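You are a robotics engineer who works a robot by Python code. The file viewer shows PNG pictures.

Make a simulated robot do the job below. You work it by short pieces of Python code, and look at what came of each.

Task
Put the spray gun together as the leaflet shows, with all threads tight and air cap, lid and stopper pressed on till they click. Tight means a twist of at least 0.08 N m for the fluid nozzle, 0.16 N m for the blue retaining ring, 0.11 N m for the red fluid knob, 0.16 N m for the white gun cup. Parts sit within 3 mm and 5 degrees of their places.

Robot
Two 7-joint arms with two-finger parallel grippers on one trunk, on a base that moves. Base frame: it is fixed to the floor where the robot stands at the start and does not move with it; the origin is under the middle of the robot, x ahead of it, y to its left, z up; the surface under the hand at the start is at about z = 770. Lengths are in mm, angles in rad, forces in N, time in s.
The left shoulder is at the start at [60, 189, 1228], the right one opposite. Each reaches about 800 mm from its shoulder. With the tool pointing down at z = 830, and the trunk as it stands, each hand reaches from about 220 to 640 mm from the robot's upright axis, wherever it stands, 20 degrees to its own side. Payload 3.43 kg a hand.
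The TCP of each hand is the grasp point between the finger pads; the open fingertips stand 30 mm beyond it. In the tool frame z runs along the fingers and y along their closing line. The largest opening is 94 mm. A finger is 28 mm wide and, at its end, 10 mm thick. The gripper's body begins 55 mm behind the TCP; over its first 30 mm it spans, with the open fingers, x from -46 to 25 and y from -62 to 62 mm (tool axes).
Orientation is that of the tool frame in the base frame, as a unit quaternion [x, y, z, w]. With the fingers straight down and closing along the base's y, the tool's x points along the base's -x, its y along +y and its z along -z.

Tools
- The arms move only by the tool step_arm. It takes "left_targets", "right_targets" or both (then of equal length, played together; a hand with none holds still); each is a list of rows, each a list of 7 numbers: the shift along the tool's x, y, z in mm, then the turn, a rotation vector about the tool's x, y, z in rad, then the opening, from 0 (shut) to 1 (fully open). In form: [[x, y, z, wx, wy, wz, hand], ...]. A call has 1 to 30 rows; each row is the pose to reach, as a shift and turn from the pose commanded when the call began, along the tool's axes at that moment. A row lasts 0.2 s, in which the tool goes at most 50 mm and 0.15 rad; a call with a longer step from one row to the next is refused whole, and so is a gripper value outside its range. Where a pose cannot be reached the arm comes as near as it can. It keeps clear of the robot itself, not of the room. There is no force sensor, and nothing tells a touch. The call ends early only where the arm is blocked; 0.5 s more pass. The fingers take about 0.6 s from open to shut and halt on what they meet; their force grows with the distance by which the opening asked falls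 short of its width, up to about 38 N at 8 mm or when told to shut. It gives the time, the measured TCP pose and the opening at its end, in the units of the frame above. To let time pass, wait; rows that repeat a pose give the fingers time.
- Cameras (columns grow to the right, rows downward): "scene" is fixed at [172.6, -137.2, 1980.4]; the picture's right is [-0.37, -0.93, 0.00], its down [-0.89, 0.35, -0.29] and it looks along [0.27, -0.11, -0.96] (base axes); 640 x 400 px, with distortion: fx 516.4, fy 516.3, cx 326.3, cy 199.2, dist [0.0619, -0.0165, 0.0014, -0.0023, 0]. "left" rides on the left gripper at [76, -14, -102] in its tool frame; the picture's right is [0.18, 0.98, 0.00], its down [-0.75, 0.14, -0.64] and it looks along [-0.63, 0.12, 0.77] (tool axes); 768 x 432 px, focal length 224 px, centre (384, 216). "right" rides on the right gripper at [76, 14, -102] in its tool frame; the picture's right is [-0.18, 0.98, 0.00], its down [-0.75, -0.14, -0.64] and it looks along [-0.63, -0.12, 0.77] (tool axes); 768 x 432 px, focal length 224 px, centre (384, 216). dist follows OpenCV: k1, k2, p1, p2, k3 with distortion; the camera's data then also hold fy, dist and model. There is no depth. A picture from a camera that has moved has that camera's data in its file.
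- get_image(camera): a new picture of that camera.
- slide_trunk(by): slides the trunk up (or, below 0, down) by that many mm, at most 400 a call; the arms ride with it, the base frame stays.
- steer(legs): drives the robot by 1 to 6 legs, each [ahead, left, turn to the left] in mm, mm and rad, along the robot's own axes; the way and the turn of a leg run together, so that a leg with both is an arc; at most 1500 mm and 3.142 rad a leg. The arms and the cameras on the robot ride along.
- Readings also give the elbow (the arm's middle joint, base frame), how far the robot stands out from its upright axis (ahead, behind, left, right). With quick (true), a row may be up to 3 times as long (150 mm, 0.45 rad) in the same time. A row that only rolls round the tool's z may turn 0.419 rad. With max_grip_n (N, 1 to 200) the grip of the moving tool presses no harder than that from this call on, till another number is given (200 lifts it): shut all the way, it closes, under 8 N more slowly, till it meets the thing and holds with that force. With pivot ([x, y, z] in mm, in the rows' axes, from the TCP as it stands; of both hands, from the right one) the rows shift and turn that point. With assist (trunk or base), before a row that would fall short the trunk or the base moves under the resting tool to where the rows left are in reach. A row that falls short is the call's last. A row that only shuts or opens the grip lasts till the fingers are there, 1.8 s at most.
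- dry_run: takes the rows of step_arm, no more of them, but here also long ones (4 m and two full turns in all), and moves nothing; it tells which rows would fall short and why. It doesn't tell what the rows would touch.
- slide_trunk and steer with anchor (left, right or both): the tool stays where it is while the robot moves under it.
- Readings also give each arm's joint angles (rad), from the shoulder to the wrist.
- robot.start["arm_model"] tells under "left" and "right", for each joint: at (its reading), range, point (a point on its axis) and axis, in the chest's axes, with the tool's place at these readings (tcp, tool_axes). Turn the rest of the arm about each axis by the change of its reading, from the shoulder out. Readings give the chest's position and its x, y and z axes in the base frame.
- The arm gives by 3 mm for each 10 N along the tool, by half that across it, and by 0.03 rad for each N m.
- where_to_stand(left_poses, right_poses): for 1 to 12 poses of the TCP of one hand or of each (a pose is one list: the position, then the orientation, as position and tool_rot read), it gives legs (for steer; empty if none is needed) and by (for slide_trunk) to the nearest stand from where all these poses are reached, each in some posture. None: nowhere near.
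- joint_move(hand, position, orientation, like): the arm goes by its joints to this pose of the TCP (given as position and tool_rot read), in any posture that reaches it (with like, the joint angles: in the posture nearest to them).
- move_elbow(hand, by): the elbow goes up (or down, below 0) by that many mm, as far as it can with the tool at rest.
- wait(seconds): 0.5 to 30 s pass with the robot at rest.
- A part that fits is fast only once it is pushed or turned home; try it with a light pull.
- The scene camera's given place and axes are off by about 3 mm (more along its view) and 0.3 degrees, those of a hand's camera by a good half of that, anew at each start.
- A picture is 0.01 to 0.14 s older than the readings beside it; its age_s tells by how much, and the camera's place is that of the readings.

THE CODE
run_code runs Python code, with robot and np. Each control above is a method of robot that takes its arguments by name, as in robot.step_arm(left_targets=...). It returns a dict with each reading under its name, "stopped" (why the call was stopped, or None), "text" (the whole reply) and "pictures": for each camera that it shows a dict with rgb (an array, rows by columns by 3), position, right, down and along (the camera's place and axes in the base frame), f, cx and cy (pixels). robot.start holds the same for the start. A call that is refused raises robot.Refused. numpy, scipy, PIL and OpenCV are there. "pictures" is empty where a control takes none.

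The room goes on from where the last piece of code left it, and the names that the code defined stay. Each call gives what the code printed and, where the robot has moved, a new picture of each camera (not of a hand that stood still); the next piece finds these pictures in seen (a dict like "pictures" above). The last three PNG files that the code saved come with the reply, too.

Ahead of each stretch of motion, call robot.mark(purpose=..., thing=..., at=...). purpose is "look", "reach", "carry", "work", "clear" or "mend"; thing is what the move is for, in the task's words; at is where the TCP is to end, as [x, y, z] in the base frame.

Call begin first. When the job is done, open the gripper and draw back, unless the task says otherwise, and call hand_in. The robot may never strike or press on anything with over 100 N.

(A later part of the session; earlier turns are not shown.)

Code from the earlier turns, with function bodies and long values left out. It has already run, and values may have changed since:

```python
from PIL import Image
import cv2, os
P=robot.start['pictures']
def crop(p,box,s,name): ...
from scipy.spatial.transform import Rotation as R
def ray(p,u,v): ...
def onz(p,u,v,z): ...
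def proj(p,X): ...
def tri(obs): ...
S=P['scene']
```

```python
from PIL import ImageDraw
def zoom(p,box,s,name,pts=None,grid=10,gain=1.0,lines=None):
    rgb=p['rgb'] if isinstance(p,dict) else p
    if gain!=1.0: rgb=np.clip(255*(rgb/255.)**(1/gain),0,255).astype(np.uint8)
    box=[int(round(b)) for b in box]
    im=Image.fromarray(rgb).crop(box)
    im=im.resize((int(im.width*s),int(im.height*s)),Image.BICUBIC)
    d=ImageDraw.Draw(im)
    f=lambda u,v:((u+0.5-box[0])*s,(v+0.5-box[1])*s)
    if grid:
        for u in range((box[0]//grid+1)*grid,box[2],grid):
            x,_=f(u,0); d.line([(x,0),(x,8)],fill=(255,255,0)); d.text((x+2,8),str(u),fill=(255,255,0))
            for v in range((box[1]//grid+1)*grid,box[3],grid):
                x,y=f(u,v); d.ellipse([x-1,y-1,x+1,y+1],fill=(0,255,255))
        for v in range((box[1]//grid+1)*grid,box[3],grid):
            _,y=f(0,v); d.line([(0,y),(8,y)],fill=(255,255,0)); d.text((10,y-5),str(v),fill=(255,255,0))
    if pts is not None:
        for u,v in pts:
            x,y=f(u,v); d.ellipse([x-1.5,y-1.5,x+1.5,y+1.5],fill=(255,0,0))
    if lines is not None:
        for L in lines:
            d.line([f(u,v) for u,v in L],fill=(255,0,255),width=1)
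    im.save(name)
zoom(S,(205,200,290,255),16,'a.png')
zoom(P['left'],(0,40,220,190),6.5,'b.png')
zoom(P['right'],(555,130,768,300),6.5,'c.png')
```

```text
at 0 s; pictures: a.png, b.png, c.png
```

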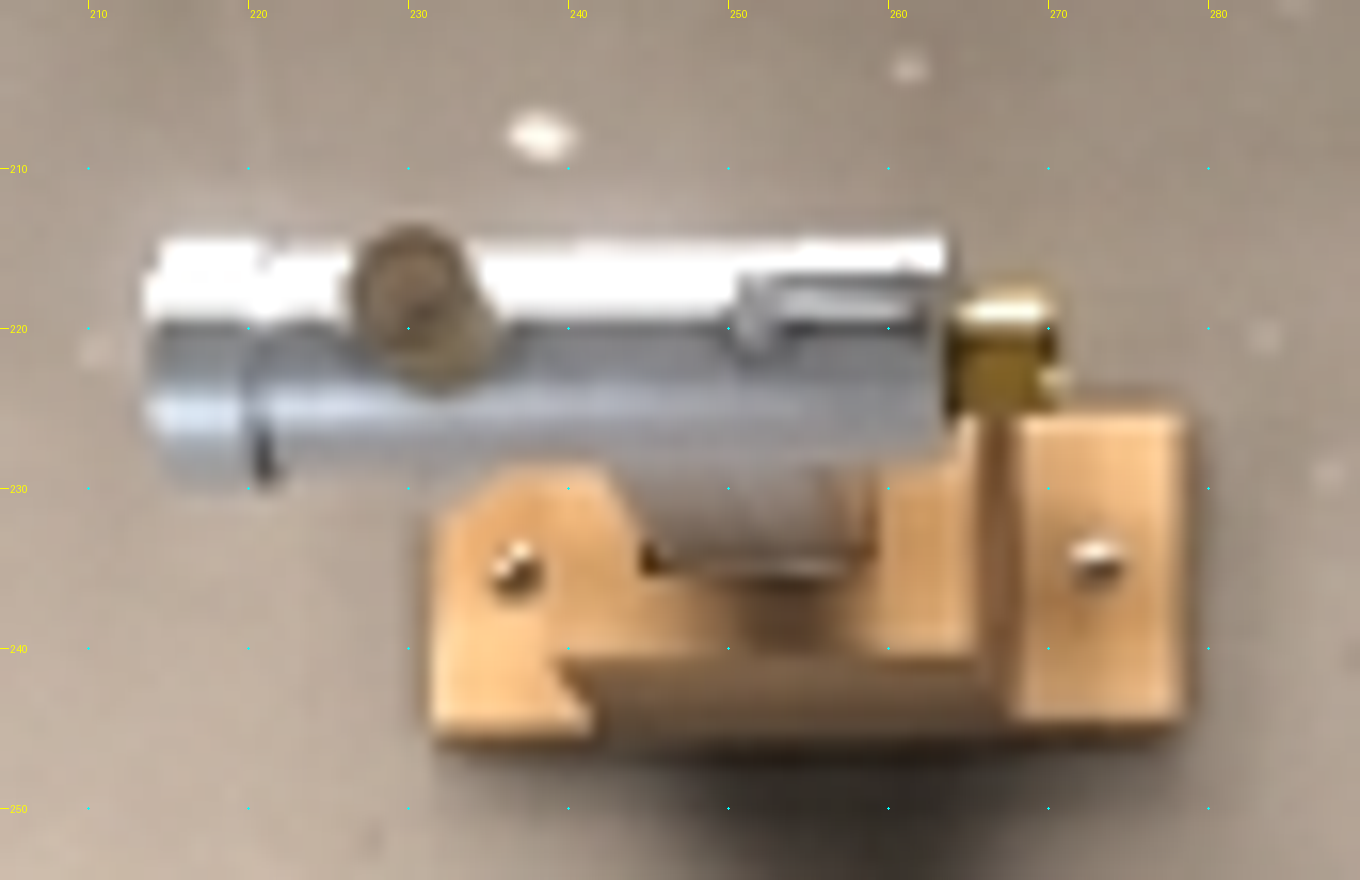

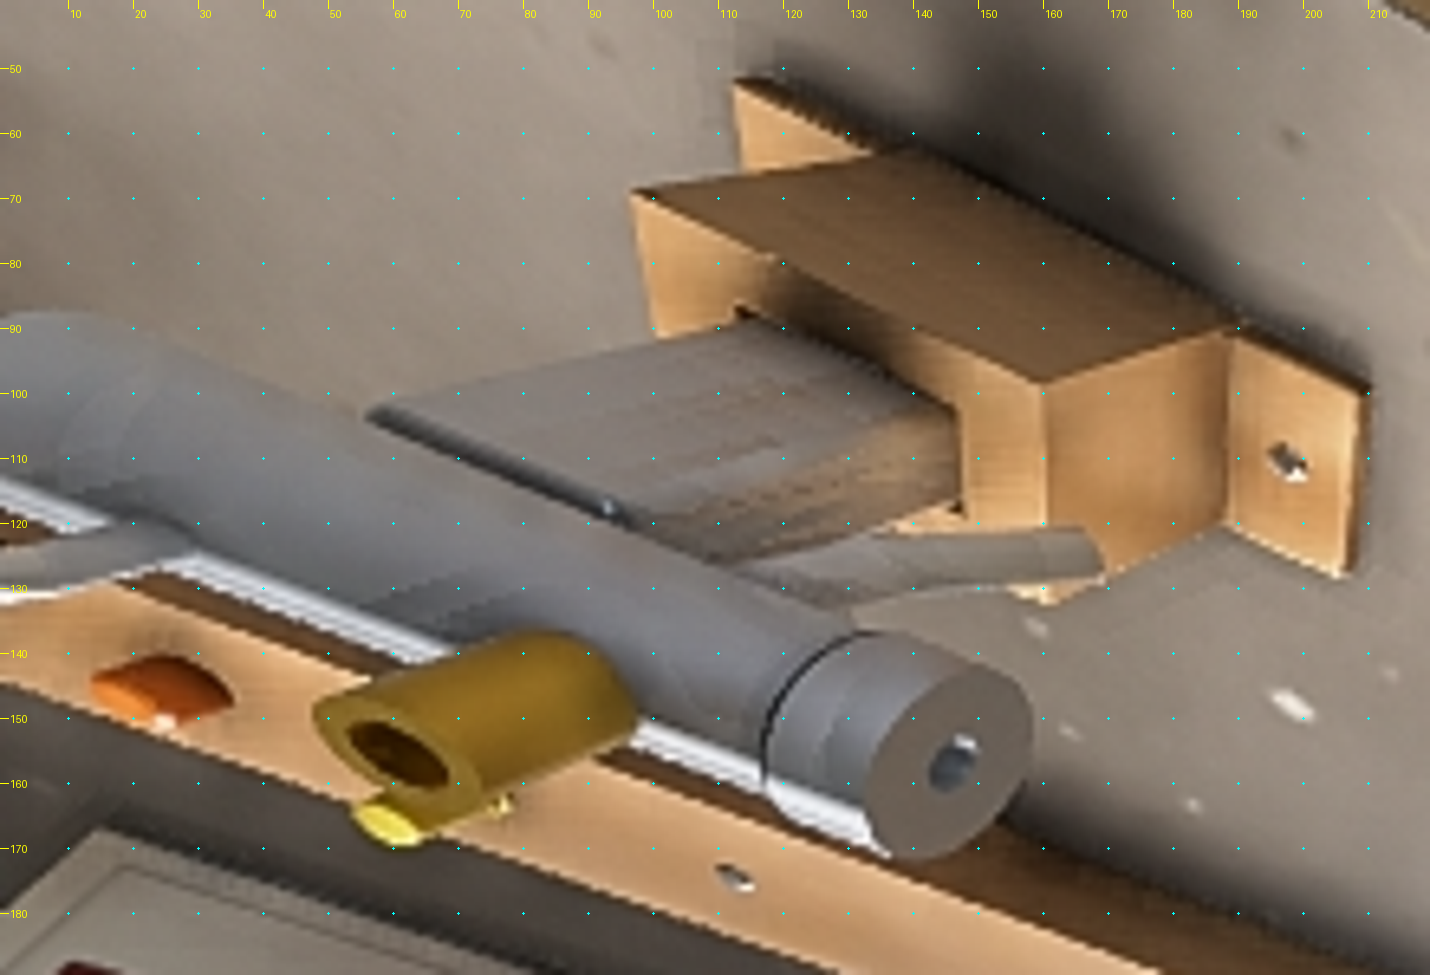

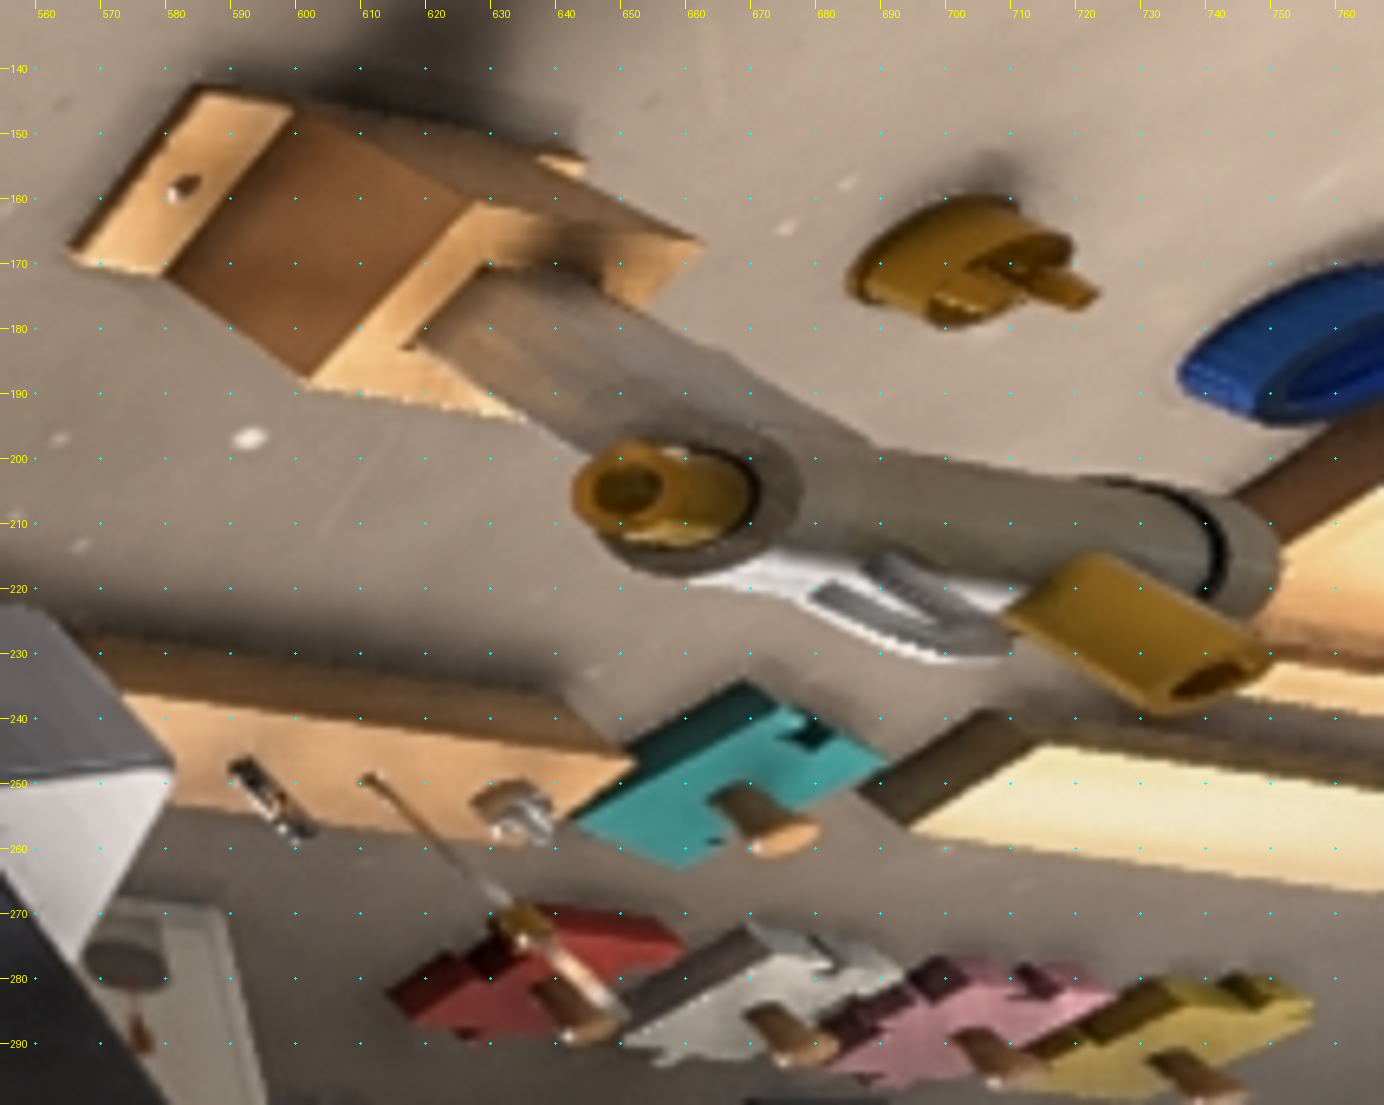

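```python
L0=P['left'];R0=P['right']
th=np.radians(21.3)
def setframe(t):
    global th,A_,L_,Z_,TM
    th=t;A_=np.array([np.cos(t),-np.sin(t),0]);L_=np.array([np.sin(t),np.cos(t),0]);Z_=np.array([0,0,1.]);TM=np.stack([A_,L_,Z_],1)
setframe(th)
toT=lambda X:np.array(X)@TM
toB=lambda X:np.array(X)@TM.T
def show(n,obs):
    X,e=tri(obs);print(n,X,'T',toT(X),e);return X
show('inlet top',[(S,230.2,217.5),(L0,60.7,155.4),(R0,740,234)])
show('screwL',[(S,236.6,235),(L0,197.5,110.5)])
show('screwR',[(S,273,234.5),(R0,583,158.3)])
show('spot',[(S,238.3,208),(L0,198.3,148),(R0,593,197)])
show('blk near right',[(S,265.5,240.3),(L0,96.5,69.3),(R0,627.5,160.7)])
show('blk near left',[(S,238.8,240.7),(L0,160,98.3),(R0,663,166.5)])
show('plate near right',[(S,278.5,244.5),(L0,112.5,52.5),(R0,585.5,143.8)])
show('plate near left',[(S,231.3,245.7),(L0,208.5,100.5),(R0,645,154.5)])
show('front',[(S,213.7,222.5),(L0,146,156.5)])
show('rear',[(S,270.3,221.7),(R0,651,205)])
show('needle base',[(S,193.8,165.5),(R0,611.3,249.5)])
show('needle top',[(S,182,151.5),(R0,649,285)])
show('needle collar',[(S,185.7,156.5),(R0,635.5,271.5)])
show('spring top',[(S,211.7,161),(R0,601,257.5)])
show('rack near left',[(S,160.3,175),(R0,652,246.8)])
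show('rack screw',[(S,235,165),(L0,189.5,202)])
show('rack screw2',[(S,280.5,164.3),(L0,112.3,174.5)])
show('filter top',[(S,301,161.8),(L0,59,166.3)])
show('stopper top',[(S,321.5,162.5),(L0,20.5,146.3)])
for n,(u,v) in dict(edgeL=(130,280),edgeR=(600,275),ring=(125.5,243),cap=(180.5,244),lid=(485.7,67),backR=(604,36),backL=(0,42),topleft=(0,0)).items():
    print(n,toT(onz(S,u,v,770)))
print('robot',toT([0,0,0]),toT(robot.start['left_position']),toT(robot.start['right_position']))
```

```text
inlet top [497.13 -55.55 946.85] T [483.35 128.83 946.85] [array([1.5, 1. ]), array([4.9, 2. ]), array([1.9, 1.7])]
screwL [501.1  -41.63 787.49] T [481.99 143.24 787.49] [array([0.7, 1.3]), array([0.8, 2.7])]
screwR [ 475.9  -119.89  773.21] T [486.94  61.17 773.21] [array([-0.1,  0.9]), array([-0.8,  1.2])]
spot [567.4  -67.88 772.78] T [553.3  142.87 772.78] [array([1.6, 0.8]), array([2., 1.]), array([0.8, 1.1])]
blk near right [ 453.9  -103.58  832.57] T [460.52  68.37 832.57] [array([1.3, 0.7]), array([3.1, 1.3]), array([1.3, 1.4])]
blk near left [474.48 -47.41 831.68] T [459.29 128.18 831.68] [array([1.5, 1. ]), array([2.8, 1.7]), array([1.1, 1.5])]
plate near right [ 446.17 -127.39  779.46] T [461.96  43.38 779.46] [array([1.4, 0.6]), array([2.7, 1.1]), array([1.2, 1.3])]
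plate near left [484.01 -24.   779.66] T [459.66 153.46 779.66] [array([1.8, 0.6]), array([2.4, 1.1]), array([1.3, 1.3])]
front [508.11 -16.57 916.37] T [479.42 169.13 916.37] [array([1.2, 1.6]), array([2. , 4.1])]
rear [ 472.24 -126.32  905.69] T [485.87  53.85 905.69] [array([-0.1,  0.4]), array([-0.5,  0.6])]
needle base [702.72  -0.4  798.05] T [654.87 254.89 798.05] [array([-0.1,  0.5]), array([-0.4,  0.5])]
needle top [705.73   4.06 885.05] T [656.05 260.14 885.05] [array([-0.2,  0.5]), array([-0.5,  0.5])]
needle collar [705.05   3.84 855.02] T [655.49 259.69 855.02] [array([-0.2,  0.6]), array([-0.6,  0.6])]
spring top [685.76 -46.58 826.67] T [655.84 205.71 826.67] [array([-0.1,  0.3]), array([-0.3,  0.3])]
rack near left [708.21  80.88 798.88] T [630.45 332.61 798.88] [array([-0.1,  0.5]), array([-0.4,  0.5])]
rack screw [663.15 -95.5  805.2 ] T [652.54 151.92 805.2 ] [array([0.8, 0.7]), array([0.8, 1.4])]
rack screw2 [ 623.71 -197.83  807.39] T [652.96  42.25 807.39] [array([0.7, 0.8]), array([0.9, 1.6])]
filter top [ 605.54 -244.01  826.91] T [652.81  -7.38 826.91] [array([0.3, 0.4]), array([0.6, 0.9])]
stopper top [ 588.09 -290.28  817.23] T [653.36 -56.83 817.23] [array([0.6, 0.9]), array([1.3, 1.9])]
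edgeL [384.6  387.61 770.  ]
edgeR [ 392.5  -699.54  770.  ]
ring [471.79 407.74 770.  ]
cap [468.27 279.3  770.  ]
lid [ 940.42 -488.51  770.  ]
backR [1028.8  -807.53  770.  ]
backL [1012.64  785.24  770.  ]
topleft [1141.38  805.69  770.  ]
robot [0. 0. 0.] [ 326.55  363.55 1029.6 ] [ 457.2  -286.49 1024.8 ]
at 0 s; pictures: none, as the robot has not moved
```

```python
show('door bl',[(S,367,198.5),(R0,436,183)])
show('door br',[(S,540,194.5),(R0,186,148.5)])
show('door tr',[(S,579.5,84.5),(R0,86,364.5)])
print('door tl',toT(onz(S,372,91,1040)))
show('gun leaflet bl',[(S,179.7,133),(R0,589,269)])
show('gun leaflet br',[(S,346.5,131.5),(L0,14,167)])
print('gun leaflet top',toT(onz(S,150.5,16,1040)),toT(onz(S,350,15,1040)))
print('table corner',toT(onz(L0,611.7,274,770)))
print('blue cyl',toT(onz(L0,562,273,770)))
print('far corner', toT(onz(R0,731,335,770)))
print('hidden',[toT(onz(S,u,v,770)) for u,v in [(150.5,16),(350,15),(372,91),(579.5,84.5),(0,280)]])
zoom(R0,(580,240,768,360),8,'a.png',gain=1.5)
zoom(S,(130,140,380,190),6,'b.png')
```

```text
door bl [ 479.11 -365.23  769.53] T [ 579.06 -166.25  769.53] [array([-0.1,  0.1]), array([-0.1,  0.1])]
door br [ 331.39 -752.69  786.79] T [ 582.17 -580.89  786.79] [array([0.1, 0.2]), array([0.3, 0.3])]
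door tr [ 474.42 -807.33 1038.3 ] T [ 735.28 -579.84 1038.3 ] [array([0.9, 0.5]), array([2.4, 0.3])]
door tl [ 724.84 -159.95 1040.  ]
gun leaflet bl [810.36   9.52 772.39] T [751.54 303.24 772.39] [array([-0.3,  0.7]), array([-0.6,  0.6])]
gun leaflet br [ 655.54 -383.47  784.2 ] T [ 750.06 -119.15  784.2 ] [array([0.4, 0.5]), array([0.7, 1. ])]
gun leaflet top [ 899.66  300.57 1040.  ] [ 903.73 -118.43 1040.  ]
table corner [ 367.14 1111.46  770.  ]
blue cyl [435.15 993.14 770.  ]
far corner [1003.1  1129.81  770.  ]
hidden [array([1097.48,  405.56,  770.  ]), array([1102.72, -133.73,  770.  ]), array([ 872.47, -187.18,  770.  ]), array([ 886.07, -724.32,  770.  ]), array([388.62, 678.07, 770.  ])]
at 0 s; pictures: a.png, b.png
```

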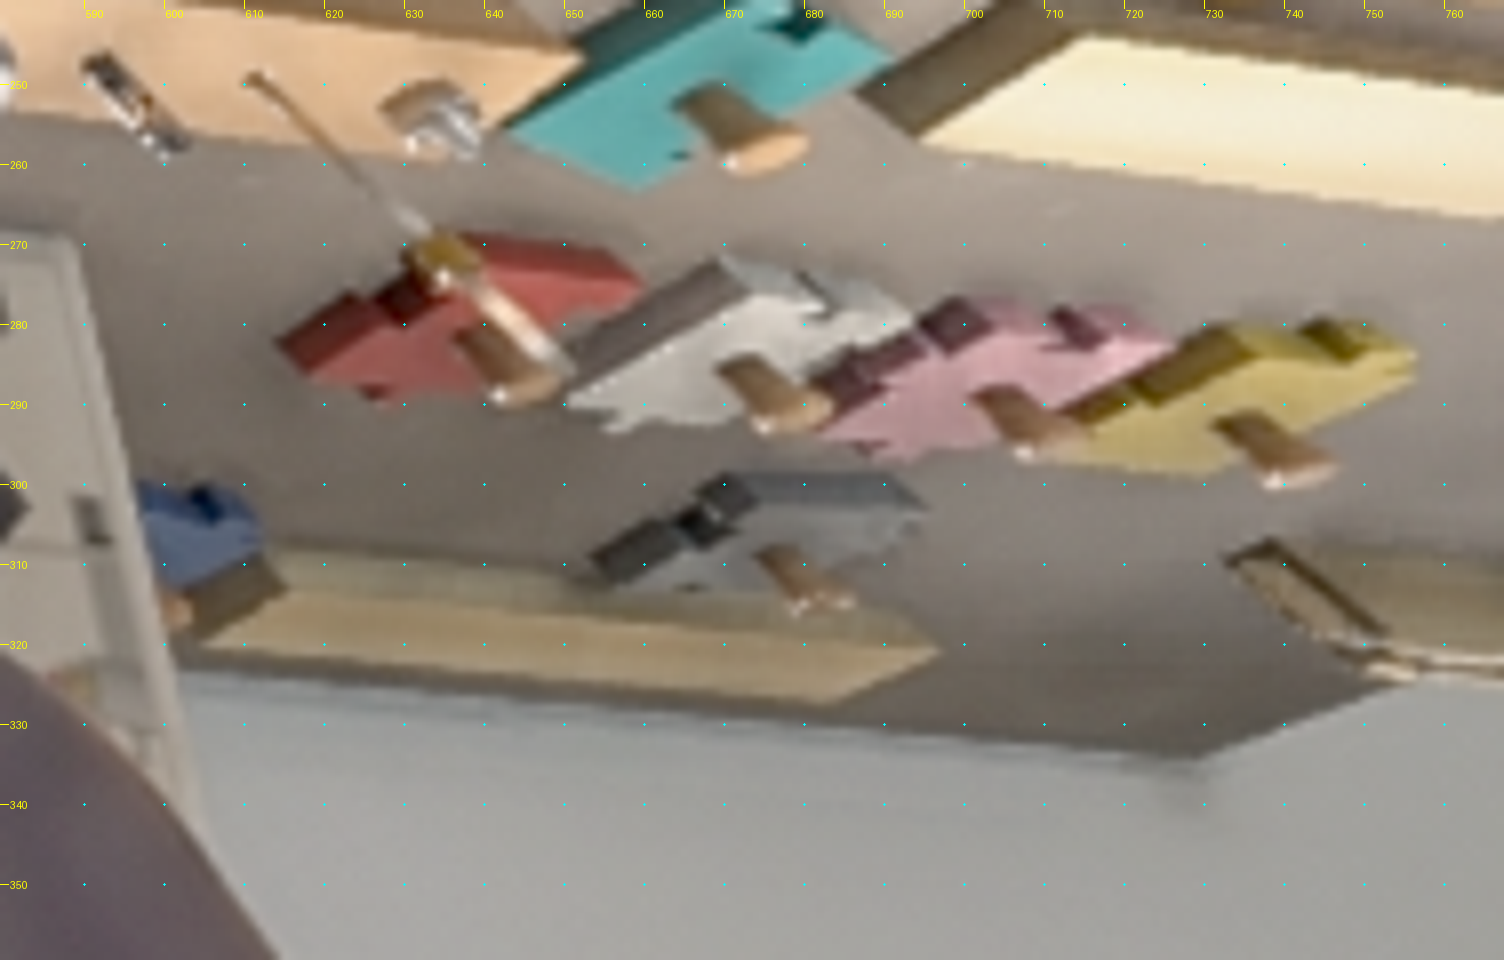

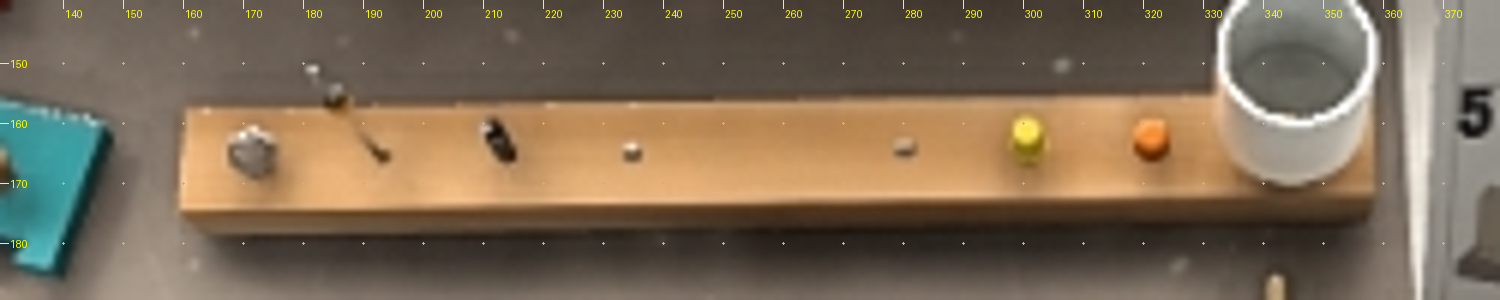

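```python
setframe(np.radians(20.9))
AM=robot.start['arm_model']
def fk(hand,q,allpts=False):
    m=AM[hand]; Rm=np.eye(3); t=np.zeros(3); pts=[];axs=[]
    for i in range(7):
        p=np.array(m['point'][i]);a=np.array(m['axis'][i]);a=a/np.linalg.norm(a)
        pts.append(Rm@p+t);axs.append(Rm@a)
        Ri=R.from_rotvec(a*(q[i]-m['at'][i])).as_matrix()
        t=Rm@(p-Ri@p)+t; Rm=Rm@Ri
    pos=Rm@np.array(m['tcp'])+t; rot=Rm@np.array(m['tool_axes']).T
    return (pos,rot,np.array(pts),np.array(axs)) if allpts else (pos,rot)
from scipy.optimize import least_squares
def ik(hand,pos,rot,q0,w=0.02):
    lo,hi=np.array(AM[hand]['range']).T
    q0=np.clip(q0,lo+1e-3,hi-1e-3)
    def f(q):
        p,r=fk(hand,q)
        return np.r_[(p-pos)/100,R.from_matrix(r@rot.T).as_rotvec()*2,w*(q-q0)]
    s=least_squares(f,q0,bounds=(lo,hi))
    return s.x,np.linalg.norm(s.fun[:3])*100,np.linalg.norm(s.fun[3:6])/2
def frameT(z,x):
    z=np.array(z,float);z/=np.linalg.norm(z);x=np.array(x,float);x=x-z*(x@z);x/=np.linalg.norm(x)
    return np.stack([x,np.cross(z,x),z],1)
def poseB(pT,RT): return list(toB(pT))+list(R.from_matrix(TM@RT).as_quat())
DOWN=frameT([0,0,-1],[-1,0,0])
print(robot.where_to_stand(right_poses=[poseB([935,-488,800],DOWN)])['text'])
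print(robot.where_to_stand(left_poses=[poseB([935,-488,800],DOWN)])['text'])
print(robot.where_to_stand(left_poses=[poseB([655,307,830],DOWN),poseB([483,210,910],frameT([0,-1,0],[0,0,1]))],right_poses=[poseB([655,257,880],DOWN),poseB([483,20,910],frameT([0,1,0],[0,0,1]))])['text'])
for z in (0,200,300,400): print(z,toT(onz(S,310,343,z)),toT(onz(S,240,378,z)),toT(onz(S,345,350,z)))
zoom(S,(200,300,460,400),5,'a.png',gain=1.4)
for h in AM:
    p=np.array(AM[h]['point']);print(np.linalg.norm(np.diff(p,axis=0),axis=1))
```

```text
legs: [[300.0, -375.0, 0.0]]
by: 0.0
legs: [[225.0, -675.0, 0.0], [0.0, 0.0, -0.262]]
by: -100.0
legs: [[225.0, 0.0, 0.0]]
by: -100.0
0 [259.15  -7.52   0.  ] [143.14 243.65   0.  ] [ 233.14 -135.67    0.  ]
200 [254.2  -13.48 200.  ] [149.91 212.32 200.  ] [ 230.82 -128.69  200.  ]
300 [251.73 -16.47 300.  ] [153.3  196.66 300.  ] [ 229.66 -125.21  300.  ]
400 [249.26 -19.45 400.  ] [156.68 180.99 400.  ] [ 228.5  -121.72  400.  ]
[100.   158.75 162.52  93.17 183.91  70.  ]
[100.   158.73 162.48  93.19 183.97  70.  ]
at 0 s; pictures: scene, a.png
```

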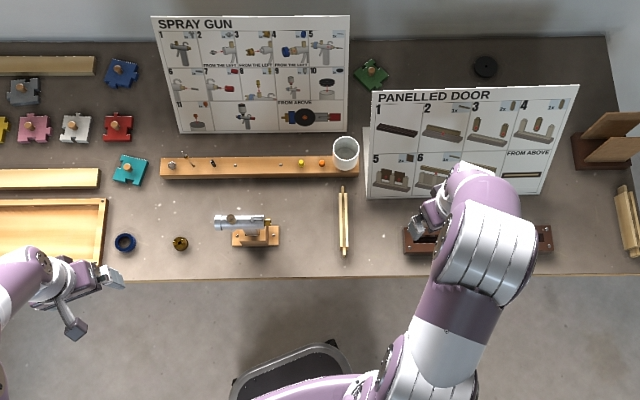

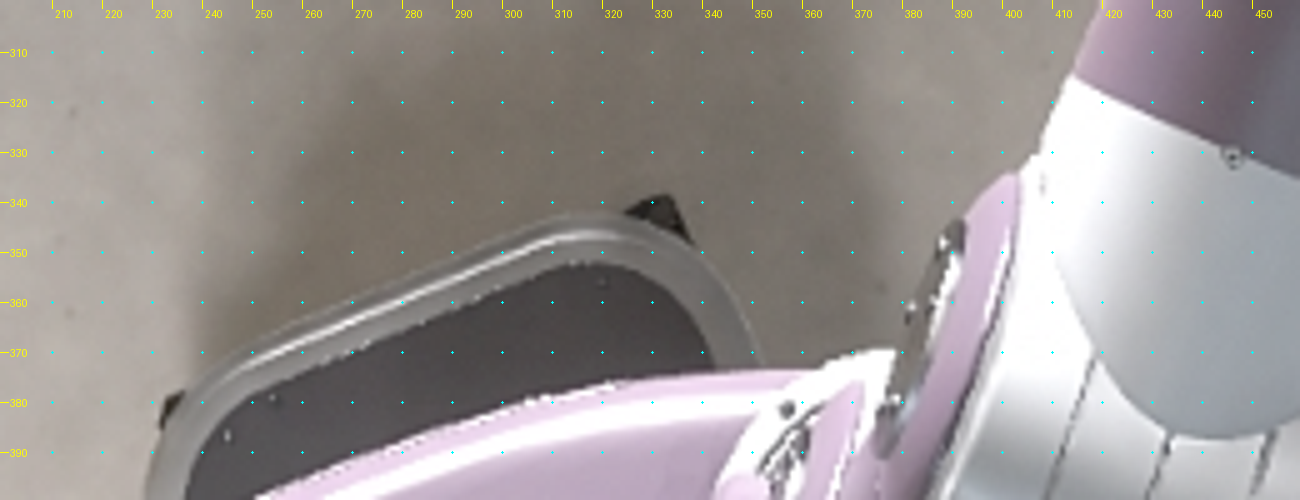

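```python
def HL(roll): # left hand, pointing to -l; roll 0: camera (tool +x) up; positive = clockwise seen from the hand
    return frameT([0,-1,0],[0,0,1])@R.from_rotvec([0,0,roll]).as_matrix()
def HR(roll):
    return frameT([0,1,0],[0,0,1])@R.from_rotvec([0,0,roll]).as_matrix()
def DN(roll):
    return DOWN@R.from_rotvec([0,0,roll]).as_matrix()
def test(hand,pT,RT,base,q0):
    q,e1,e2=ik(hand,np.array(pT)-np.array(base),RT,np.array(q0,float))
    print(hand,pT,q,round(e1,1),round(e2,3));return q
base=(140,185,1228)
qL=AM['left']['at'];qR=AM['right']['at']
for r in (0,1.57,-1.57): test('left',[655,307,835],DN(r),base,qL)
test('left',[468,279,800],DN(0),base,qL)
test('left',[472,408,800],DN(0),base,qL)
for s in (1,-1):
    for l in (190,260): test('left',[483,l,910],HL(0),base,[0,.5,.5,1.8,s*1.5,-1.5,0])
test('right',[655,257,895],DN(0),base,qR)
test('right',[655,257,960],DN(0),base,qR)
test('right',[655,206,845],DN(0),base,qR)
for s in (1,-1):
    for l in (40,-90): test('right',[483,l,910],HR(0),base,[0.5,.5,.5,1.8,s*1.5,-1.5,0])
test('right',[483,129,1080],DN(0),base,qR)
test('right',[655,-110,880],DN(0),base,qR)
```

```text
left [655, 307, 835] [-0.15  1.21  0.26  1.21 -0.    0.46  0.15] 0.0 0.0
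left [655, 307, 835] [-0.15  1.21  0.26  1.21 -0.    0.46 -1.42] 0.0 0.0
left [655, 307, 835] [-0.15  1.21  0.26  1.21  0.    0.46  1.72] 0.0 0.0
left [468, 279, 800] [-0.34  0.95  0.67  1.65  0.   -0.13  0.34] 0.0 0.0
left [472, 408, 800] [ 0.12  0.94  0.69  1.67  0.01 -0.16 -0.13] 0.0 0.0
left [483, 190, 910] [-0.11  0.34  1.66  0.94  1.66  0.96  0.21] 17.3 0.588
left [483, 260, 910] [ 0.27  1.39 -0.21  2.21  1.4   0.96 -0.27] 26.9 0.551
left [483, 190, 910] [ 0.07  1.    1.41  0.59 -1.64 -1.58 -3.  ] 0.1 0.001
left [483, 260, 910] [ 0.31  1.04  1.31  0.65 -1.88 -1.61 -3.  ] 0.1 0.001
right [655, 257, 895] [-0.52  1.25  0.16  0.97  0.    0.77  0.52] 0.1 0.0
right [655, 257, 960] [-0.52  1.08  0.17  1.05  0.    0.84  0.52] 0.0 0.0
right [655, 206, 845] [-0.43  1.3   0.21  1.    0.    0.64  0.43] 0.0 0.0
right [483, 40, 910] [ 0.53  1.45  0.66  0.59  2.86 -2.01  3.  ] 231.4 1.298
right [483, -90, 910] [ 0.7   1.84 -0.21  1.02  2.86 -2.01  3.  ] 167.4 1.127
right [483, 40, 910] [ 0.52  1.14  1.07  0.77 -2.08 -1.65 -3.  ] 0.0 0.0
right [483, -90, 910] [ 0.8   1.44  0.52  0.86 -2.34 -1.8  -2.92] 0.0 0.0
right [483, 129, 1080] [-0.43  0.16  0.44  2.    0.    0.55  0.43] 0.0 0.0
right [655, -110, 880] [ 0.23  1.07  0.32  1.22  0.    0.54 -0.23] 0.0 0.0
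at 0 s; pictures: none, as the robot has not moved
```

```python
LOG=[robot.start]; st=robot.start; PICS={'S0':S,'L0':L0,'R0':R0}
def cur(hand,s=None):
    s=s or st
    return np.array(s[hand+'_position'],float),R.from_quat(s[hand+'_tool_rot']).as_matrix()
def curT(hand,s=None):
    p,r=cur(hand,s);return toT(p),TM.T@r
def upd(r):
    global st
    st=r;LOG.append({k:v for k,v in r.items() if k!='pictures'})
    if r.get('stopped'): print('STOPPED',r['stopped'])
    return r
def rep(hand):
    p,r=curT(hand)
    print(hand,'T',p,'z',np.round(r[:,2],3).tolist(),'x',np.round(r[:,0],3).tolist(),'w',st[hand+'_grip_width'],'q',st[hand+'_joint angles'],'t',st['time'])
def baseT():
    x,y,h=st['robot x, y, heading'];return toT([x,y,0])[:2],h+th
def leg(a,l,hd):
    x,y,h=st['robot x, y, heading']
    d=toB([a,l,0])[:2]-[x,y];c,s=np.cos(h),np.sin(h);d=np.array([c*d[0]+s*d[1],-s*d[0]+c*d[1]])
    ph=hd-th-h
    if abs(ph)>1e-4:
        V=np.array([[np.sin(ph),-(1-np.cos(ph))],[1-np.cos(ph),np.sin(ph)]])/ph
        d=np.linalg.solve(V,d)
    return [float(d[0]),float(d[1]),float(ph)]
robot.mark(purpose='reach',thing='fluid nozzle',at=list(toB([655,307,835])))
lg=leg(140,185,0);print(lg)
r=upd(robot.steer(legs=[lg]));print(r['text']);print(baseT());rep('left');rep('right')
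```

```text
[170.4797854408878, 158.52057963796747, -0.3637738136668148]
time: 2.3
left_position: [680.0, 179.2, 1029.7]
left_tool_rot: [0.176, 0.984, 0.001, -0.001]
left_grip_width: 93.8
left_joint angles: [0.084, 0.473, 0.346, 1.803, -0.002, 0.522, -0.082]
left_elbow: [519.8, 225.0, 1452.4]
right_position: [345.9, -392.6, 1025.3]
right_tool_rot: [0.175, 0.985, 0.001, -0.001]
right_grip_width: 94.0
right_joint angles: [0.752, 0.38, 0.464, 1.813, 0.0, 0.483, -0.752]
right_elbow: [273.4, -254.2, 1454.9]
trunk travel left (down, up): [-800.0, 190.0]
robot x, y, heading: [191.6, 129.2, -0.352]
stands out: [483.0, 264.0, 282.0, 495.0]
chest position: [193.2, 123.9, 1227.6]
chest axes: [[0.9383, -0.3459, -0.0014], [0.3459, 0.9383, 0.0006], [0.0011, -0.001, 1.0]]
(array([132.9 , 189.05]), np.float64(0.012773813666814848))
left T [ 571.33  409.99 1029.7 ] z [-0.002, 0.002, -1.0] x [-1.0, -0.011, 0.002] w 93.8 q [0.084, 0.473, 0.346, 1.803, -0.002, 0.522, -0.082] t 2.3
right T [ 463.2  -243.37 1025.3 ] z [-0.002, 0.002, -1.0] x [-1.0, -0.013, 0.002] w 94.0 q [0.752, 0.38, 0.464, 1.813, 0.0, 0.483, -0.752] t 2.3
at 2 s; pictures: scene, right, left
```

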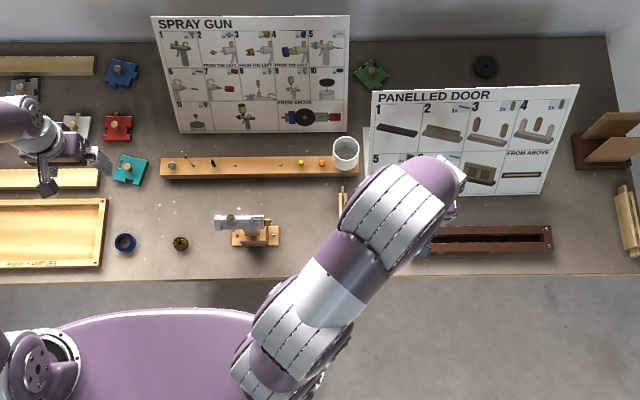

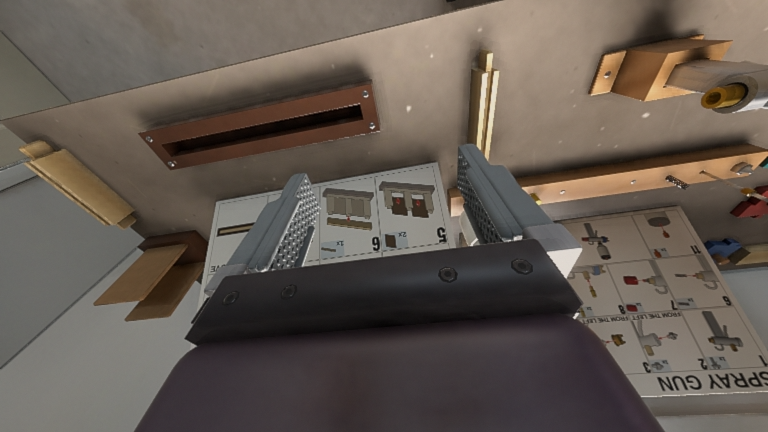

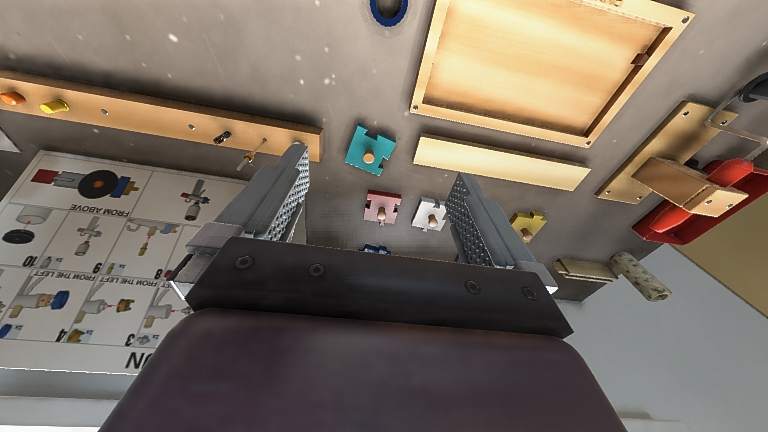

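```python
def keep(tag):
    for k,v in seen.items():
        PICS[k[0].upper()+tag]=dict(v,st={a:b for a,b in st.items() if a!='pictures'},hand=k)
for k,h in (('L0','left'),('R0','right')):
    PICS[k]=dict(PICS[k],st={a:b for a,b in robot.start.items() if a not in('pictures','arm_model')},hand=h)
keep('1')
def projI(p,X):  # pixel-index coordinates
    return proj(p,X)-(0 if 'dist' in p else 0.5)
def ortho(p,z,arange,lrange,res):
    aa=np.arange(arange[1],arange[0],-res);ll=np.arange(lrange[1],lrange[0],-res)
    Aa,Ll=np.meshgrid(aa,ll,indexing='ij')
    X=toB(np.stack([Aa,Ll,np.full_like(Aa,z)],-1).reshape(-1,3))
    uv=projI(p,X).reshape(*Aa.shape,2).astype(np.float32)
    return cv2.remap(p['rgb'],uv[...,0],uv[...,1],cv2.INTER_CUBIC)
ims=[ortho(PICS[k],770,(380,640),(-220,480),0.8) for k in ('S0','L0','R0','S1','L1','R1')]
Image.fromarray(np.hstack([np.vstack(ims[:3]),np.vstack(ims[3:])])).save('a.png')
for k in ('L0','R0','L1','R1'):
    p=PICS[k];pos,rot=cur(p['hand'],p['st'])
    C=np.stack([p['right'],p['down'],p['along']],1)
    print(k,rot.T@(p['position']-pos),np.round(rot.T@C,4).T.tolist())
zoom(PICS['L1'],(0,140,260,380),6,'b.png',grid=0,gain=1.3)
zoom(PICS['R1'],(560,190,768,410),6,'c.png',grid=0,gain=1.5)
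```

```text
L0 [  76.91  -14.09 -103.17] [[0.1829, 0.9831, 0.0013], [-0.7535, 0.141, -0.642], [-0.6314, 0.1164, 0.7667]]
R0 [  75.5    13.8  -101.75] [[-0.1852, 0.9827, -0.0008], [-0.7537, -0.1425, -0.6417], [-0.6306, -0.1183, 0.7669]]
L1 [  76.97  -14.33 -102.84] [[0.1864, 0.9825, -0.0011], [-0.7527, 0.1422, -0.6429], [-0.6315, 0.1207, 0.7659]]
R1 [  77.08   13.94 -102.3 ] [[-0.1859, 0.9826, -0.0005], [-0.7531, -0.1427, -0.6423], [-0.6311, -0.119, 0.7664]]
at 2 s; pictures: a.png, b.png, c.png
```

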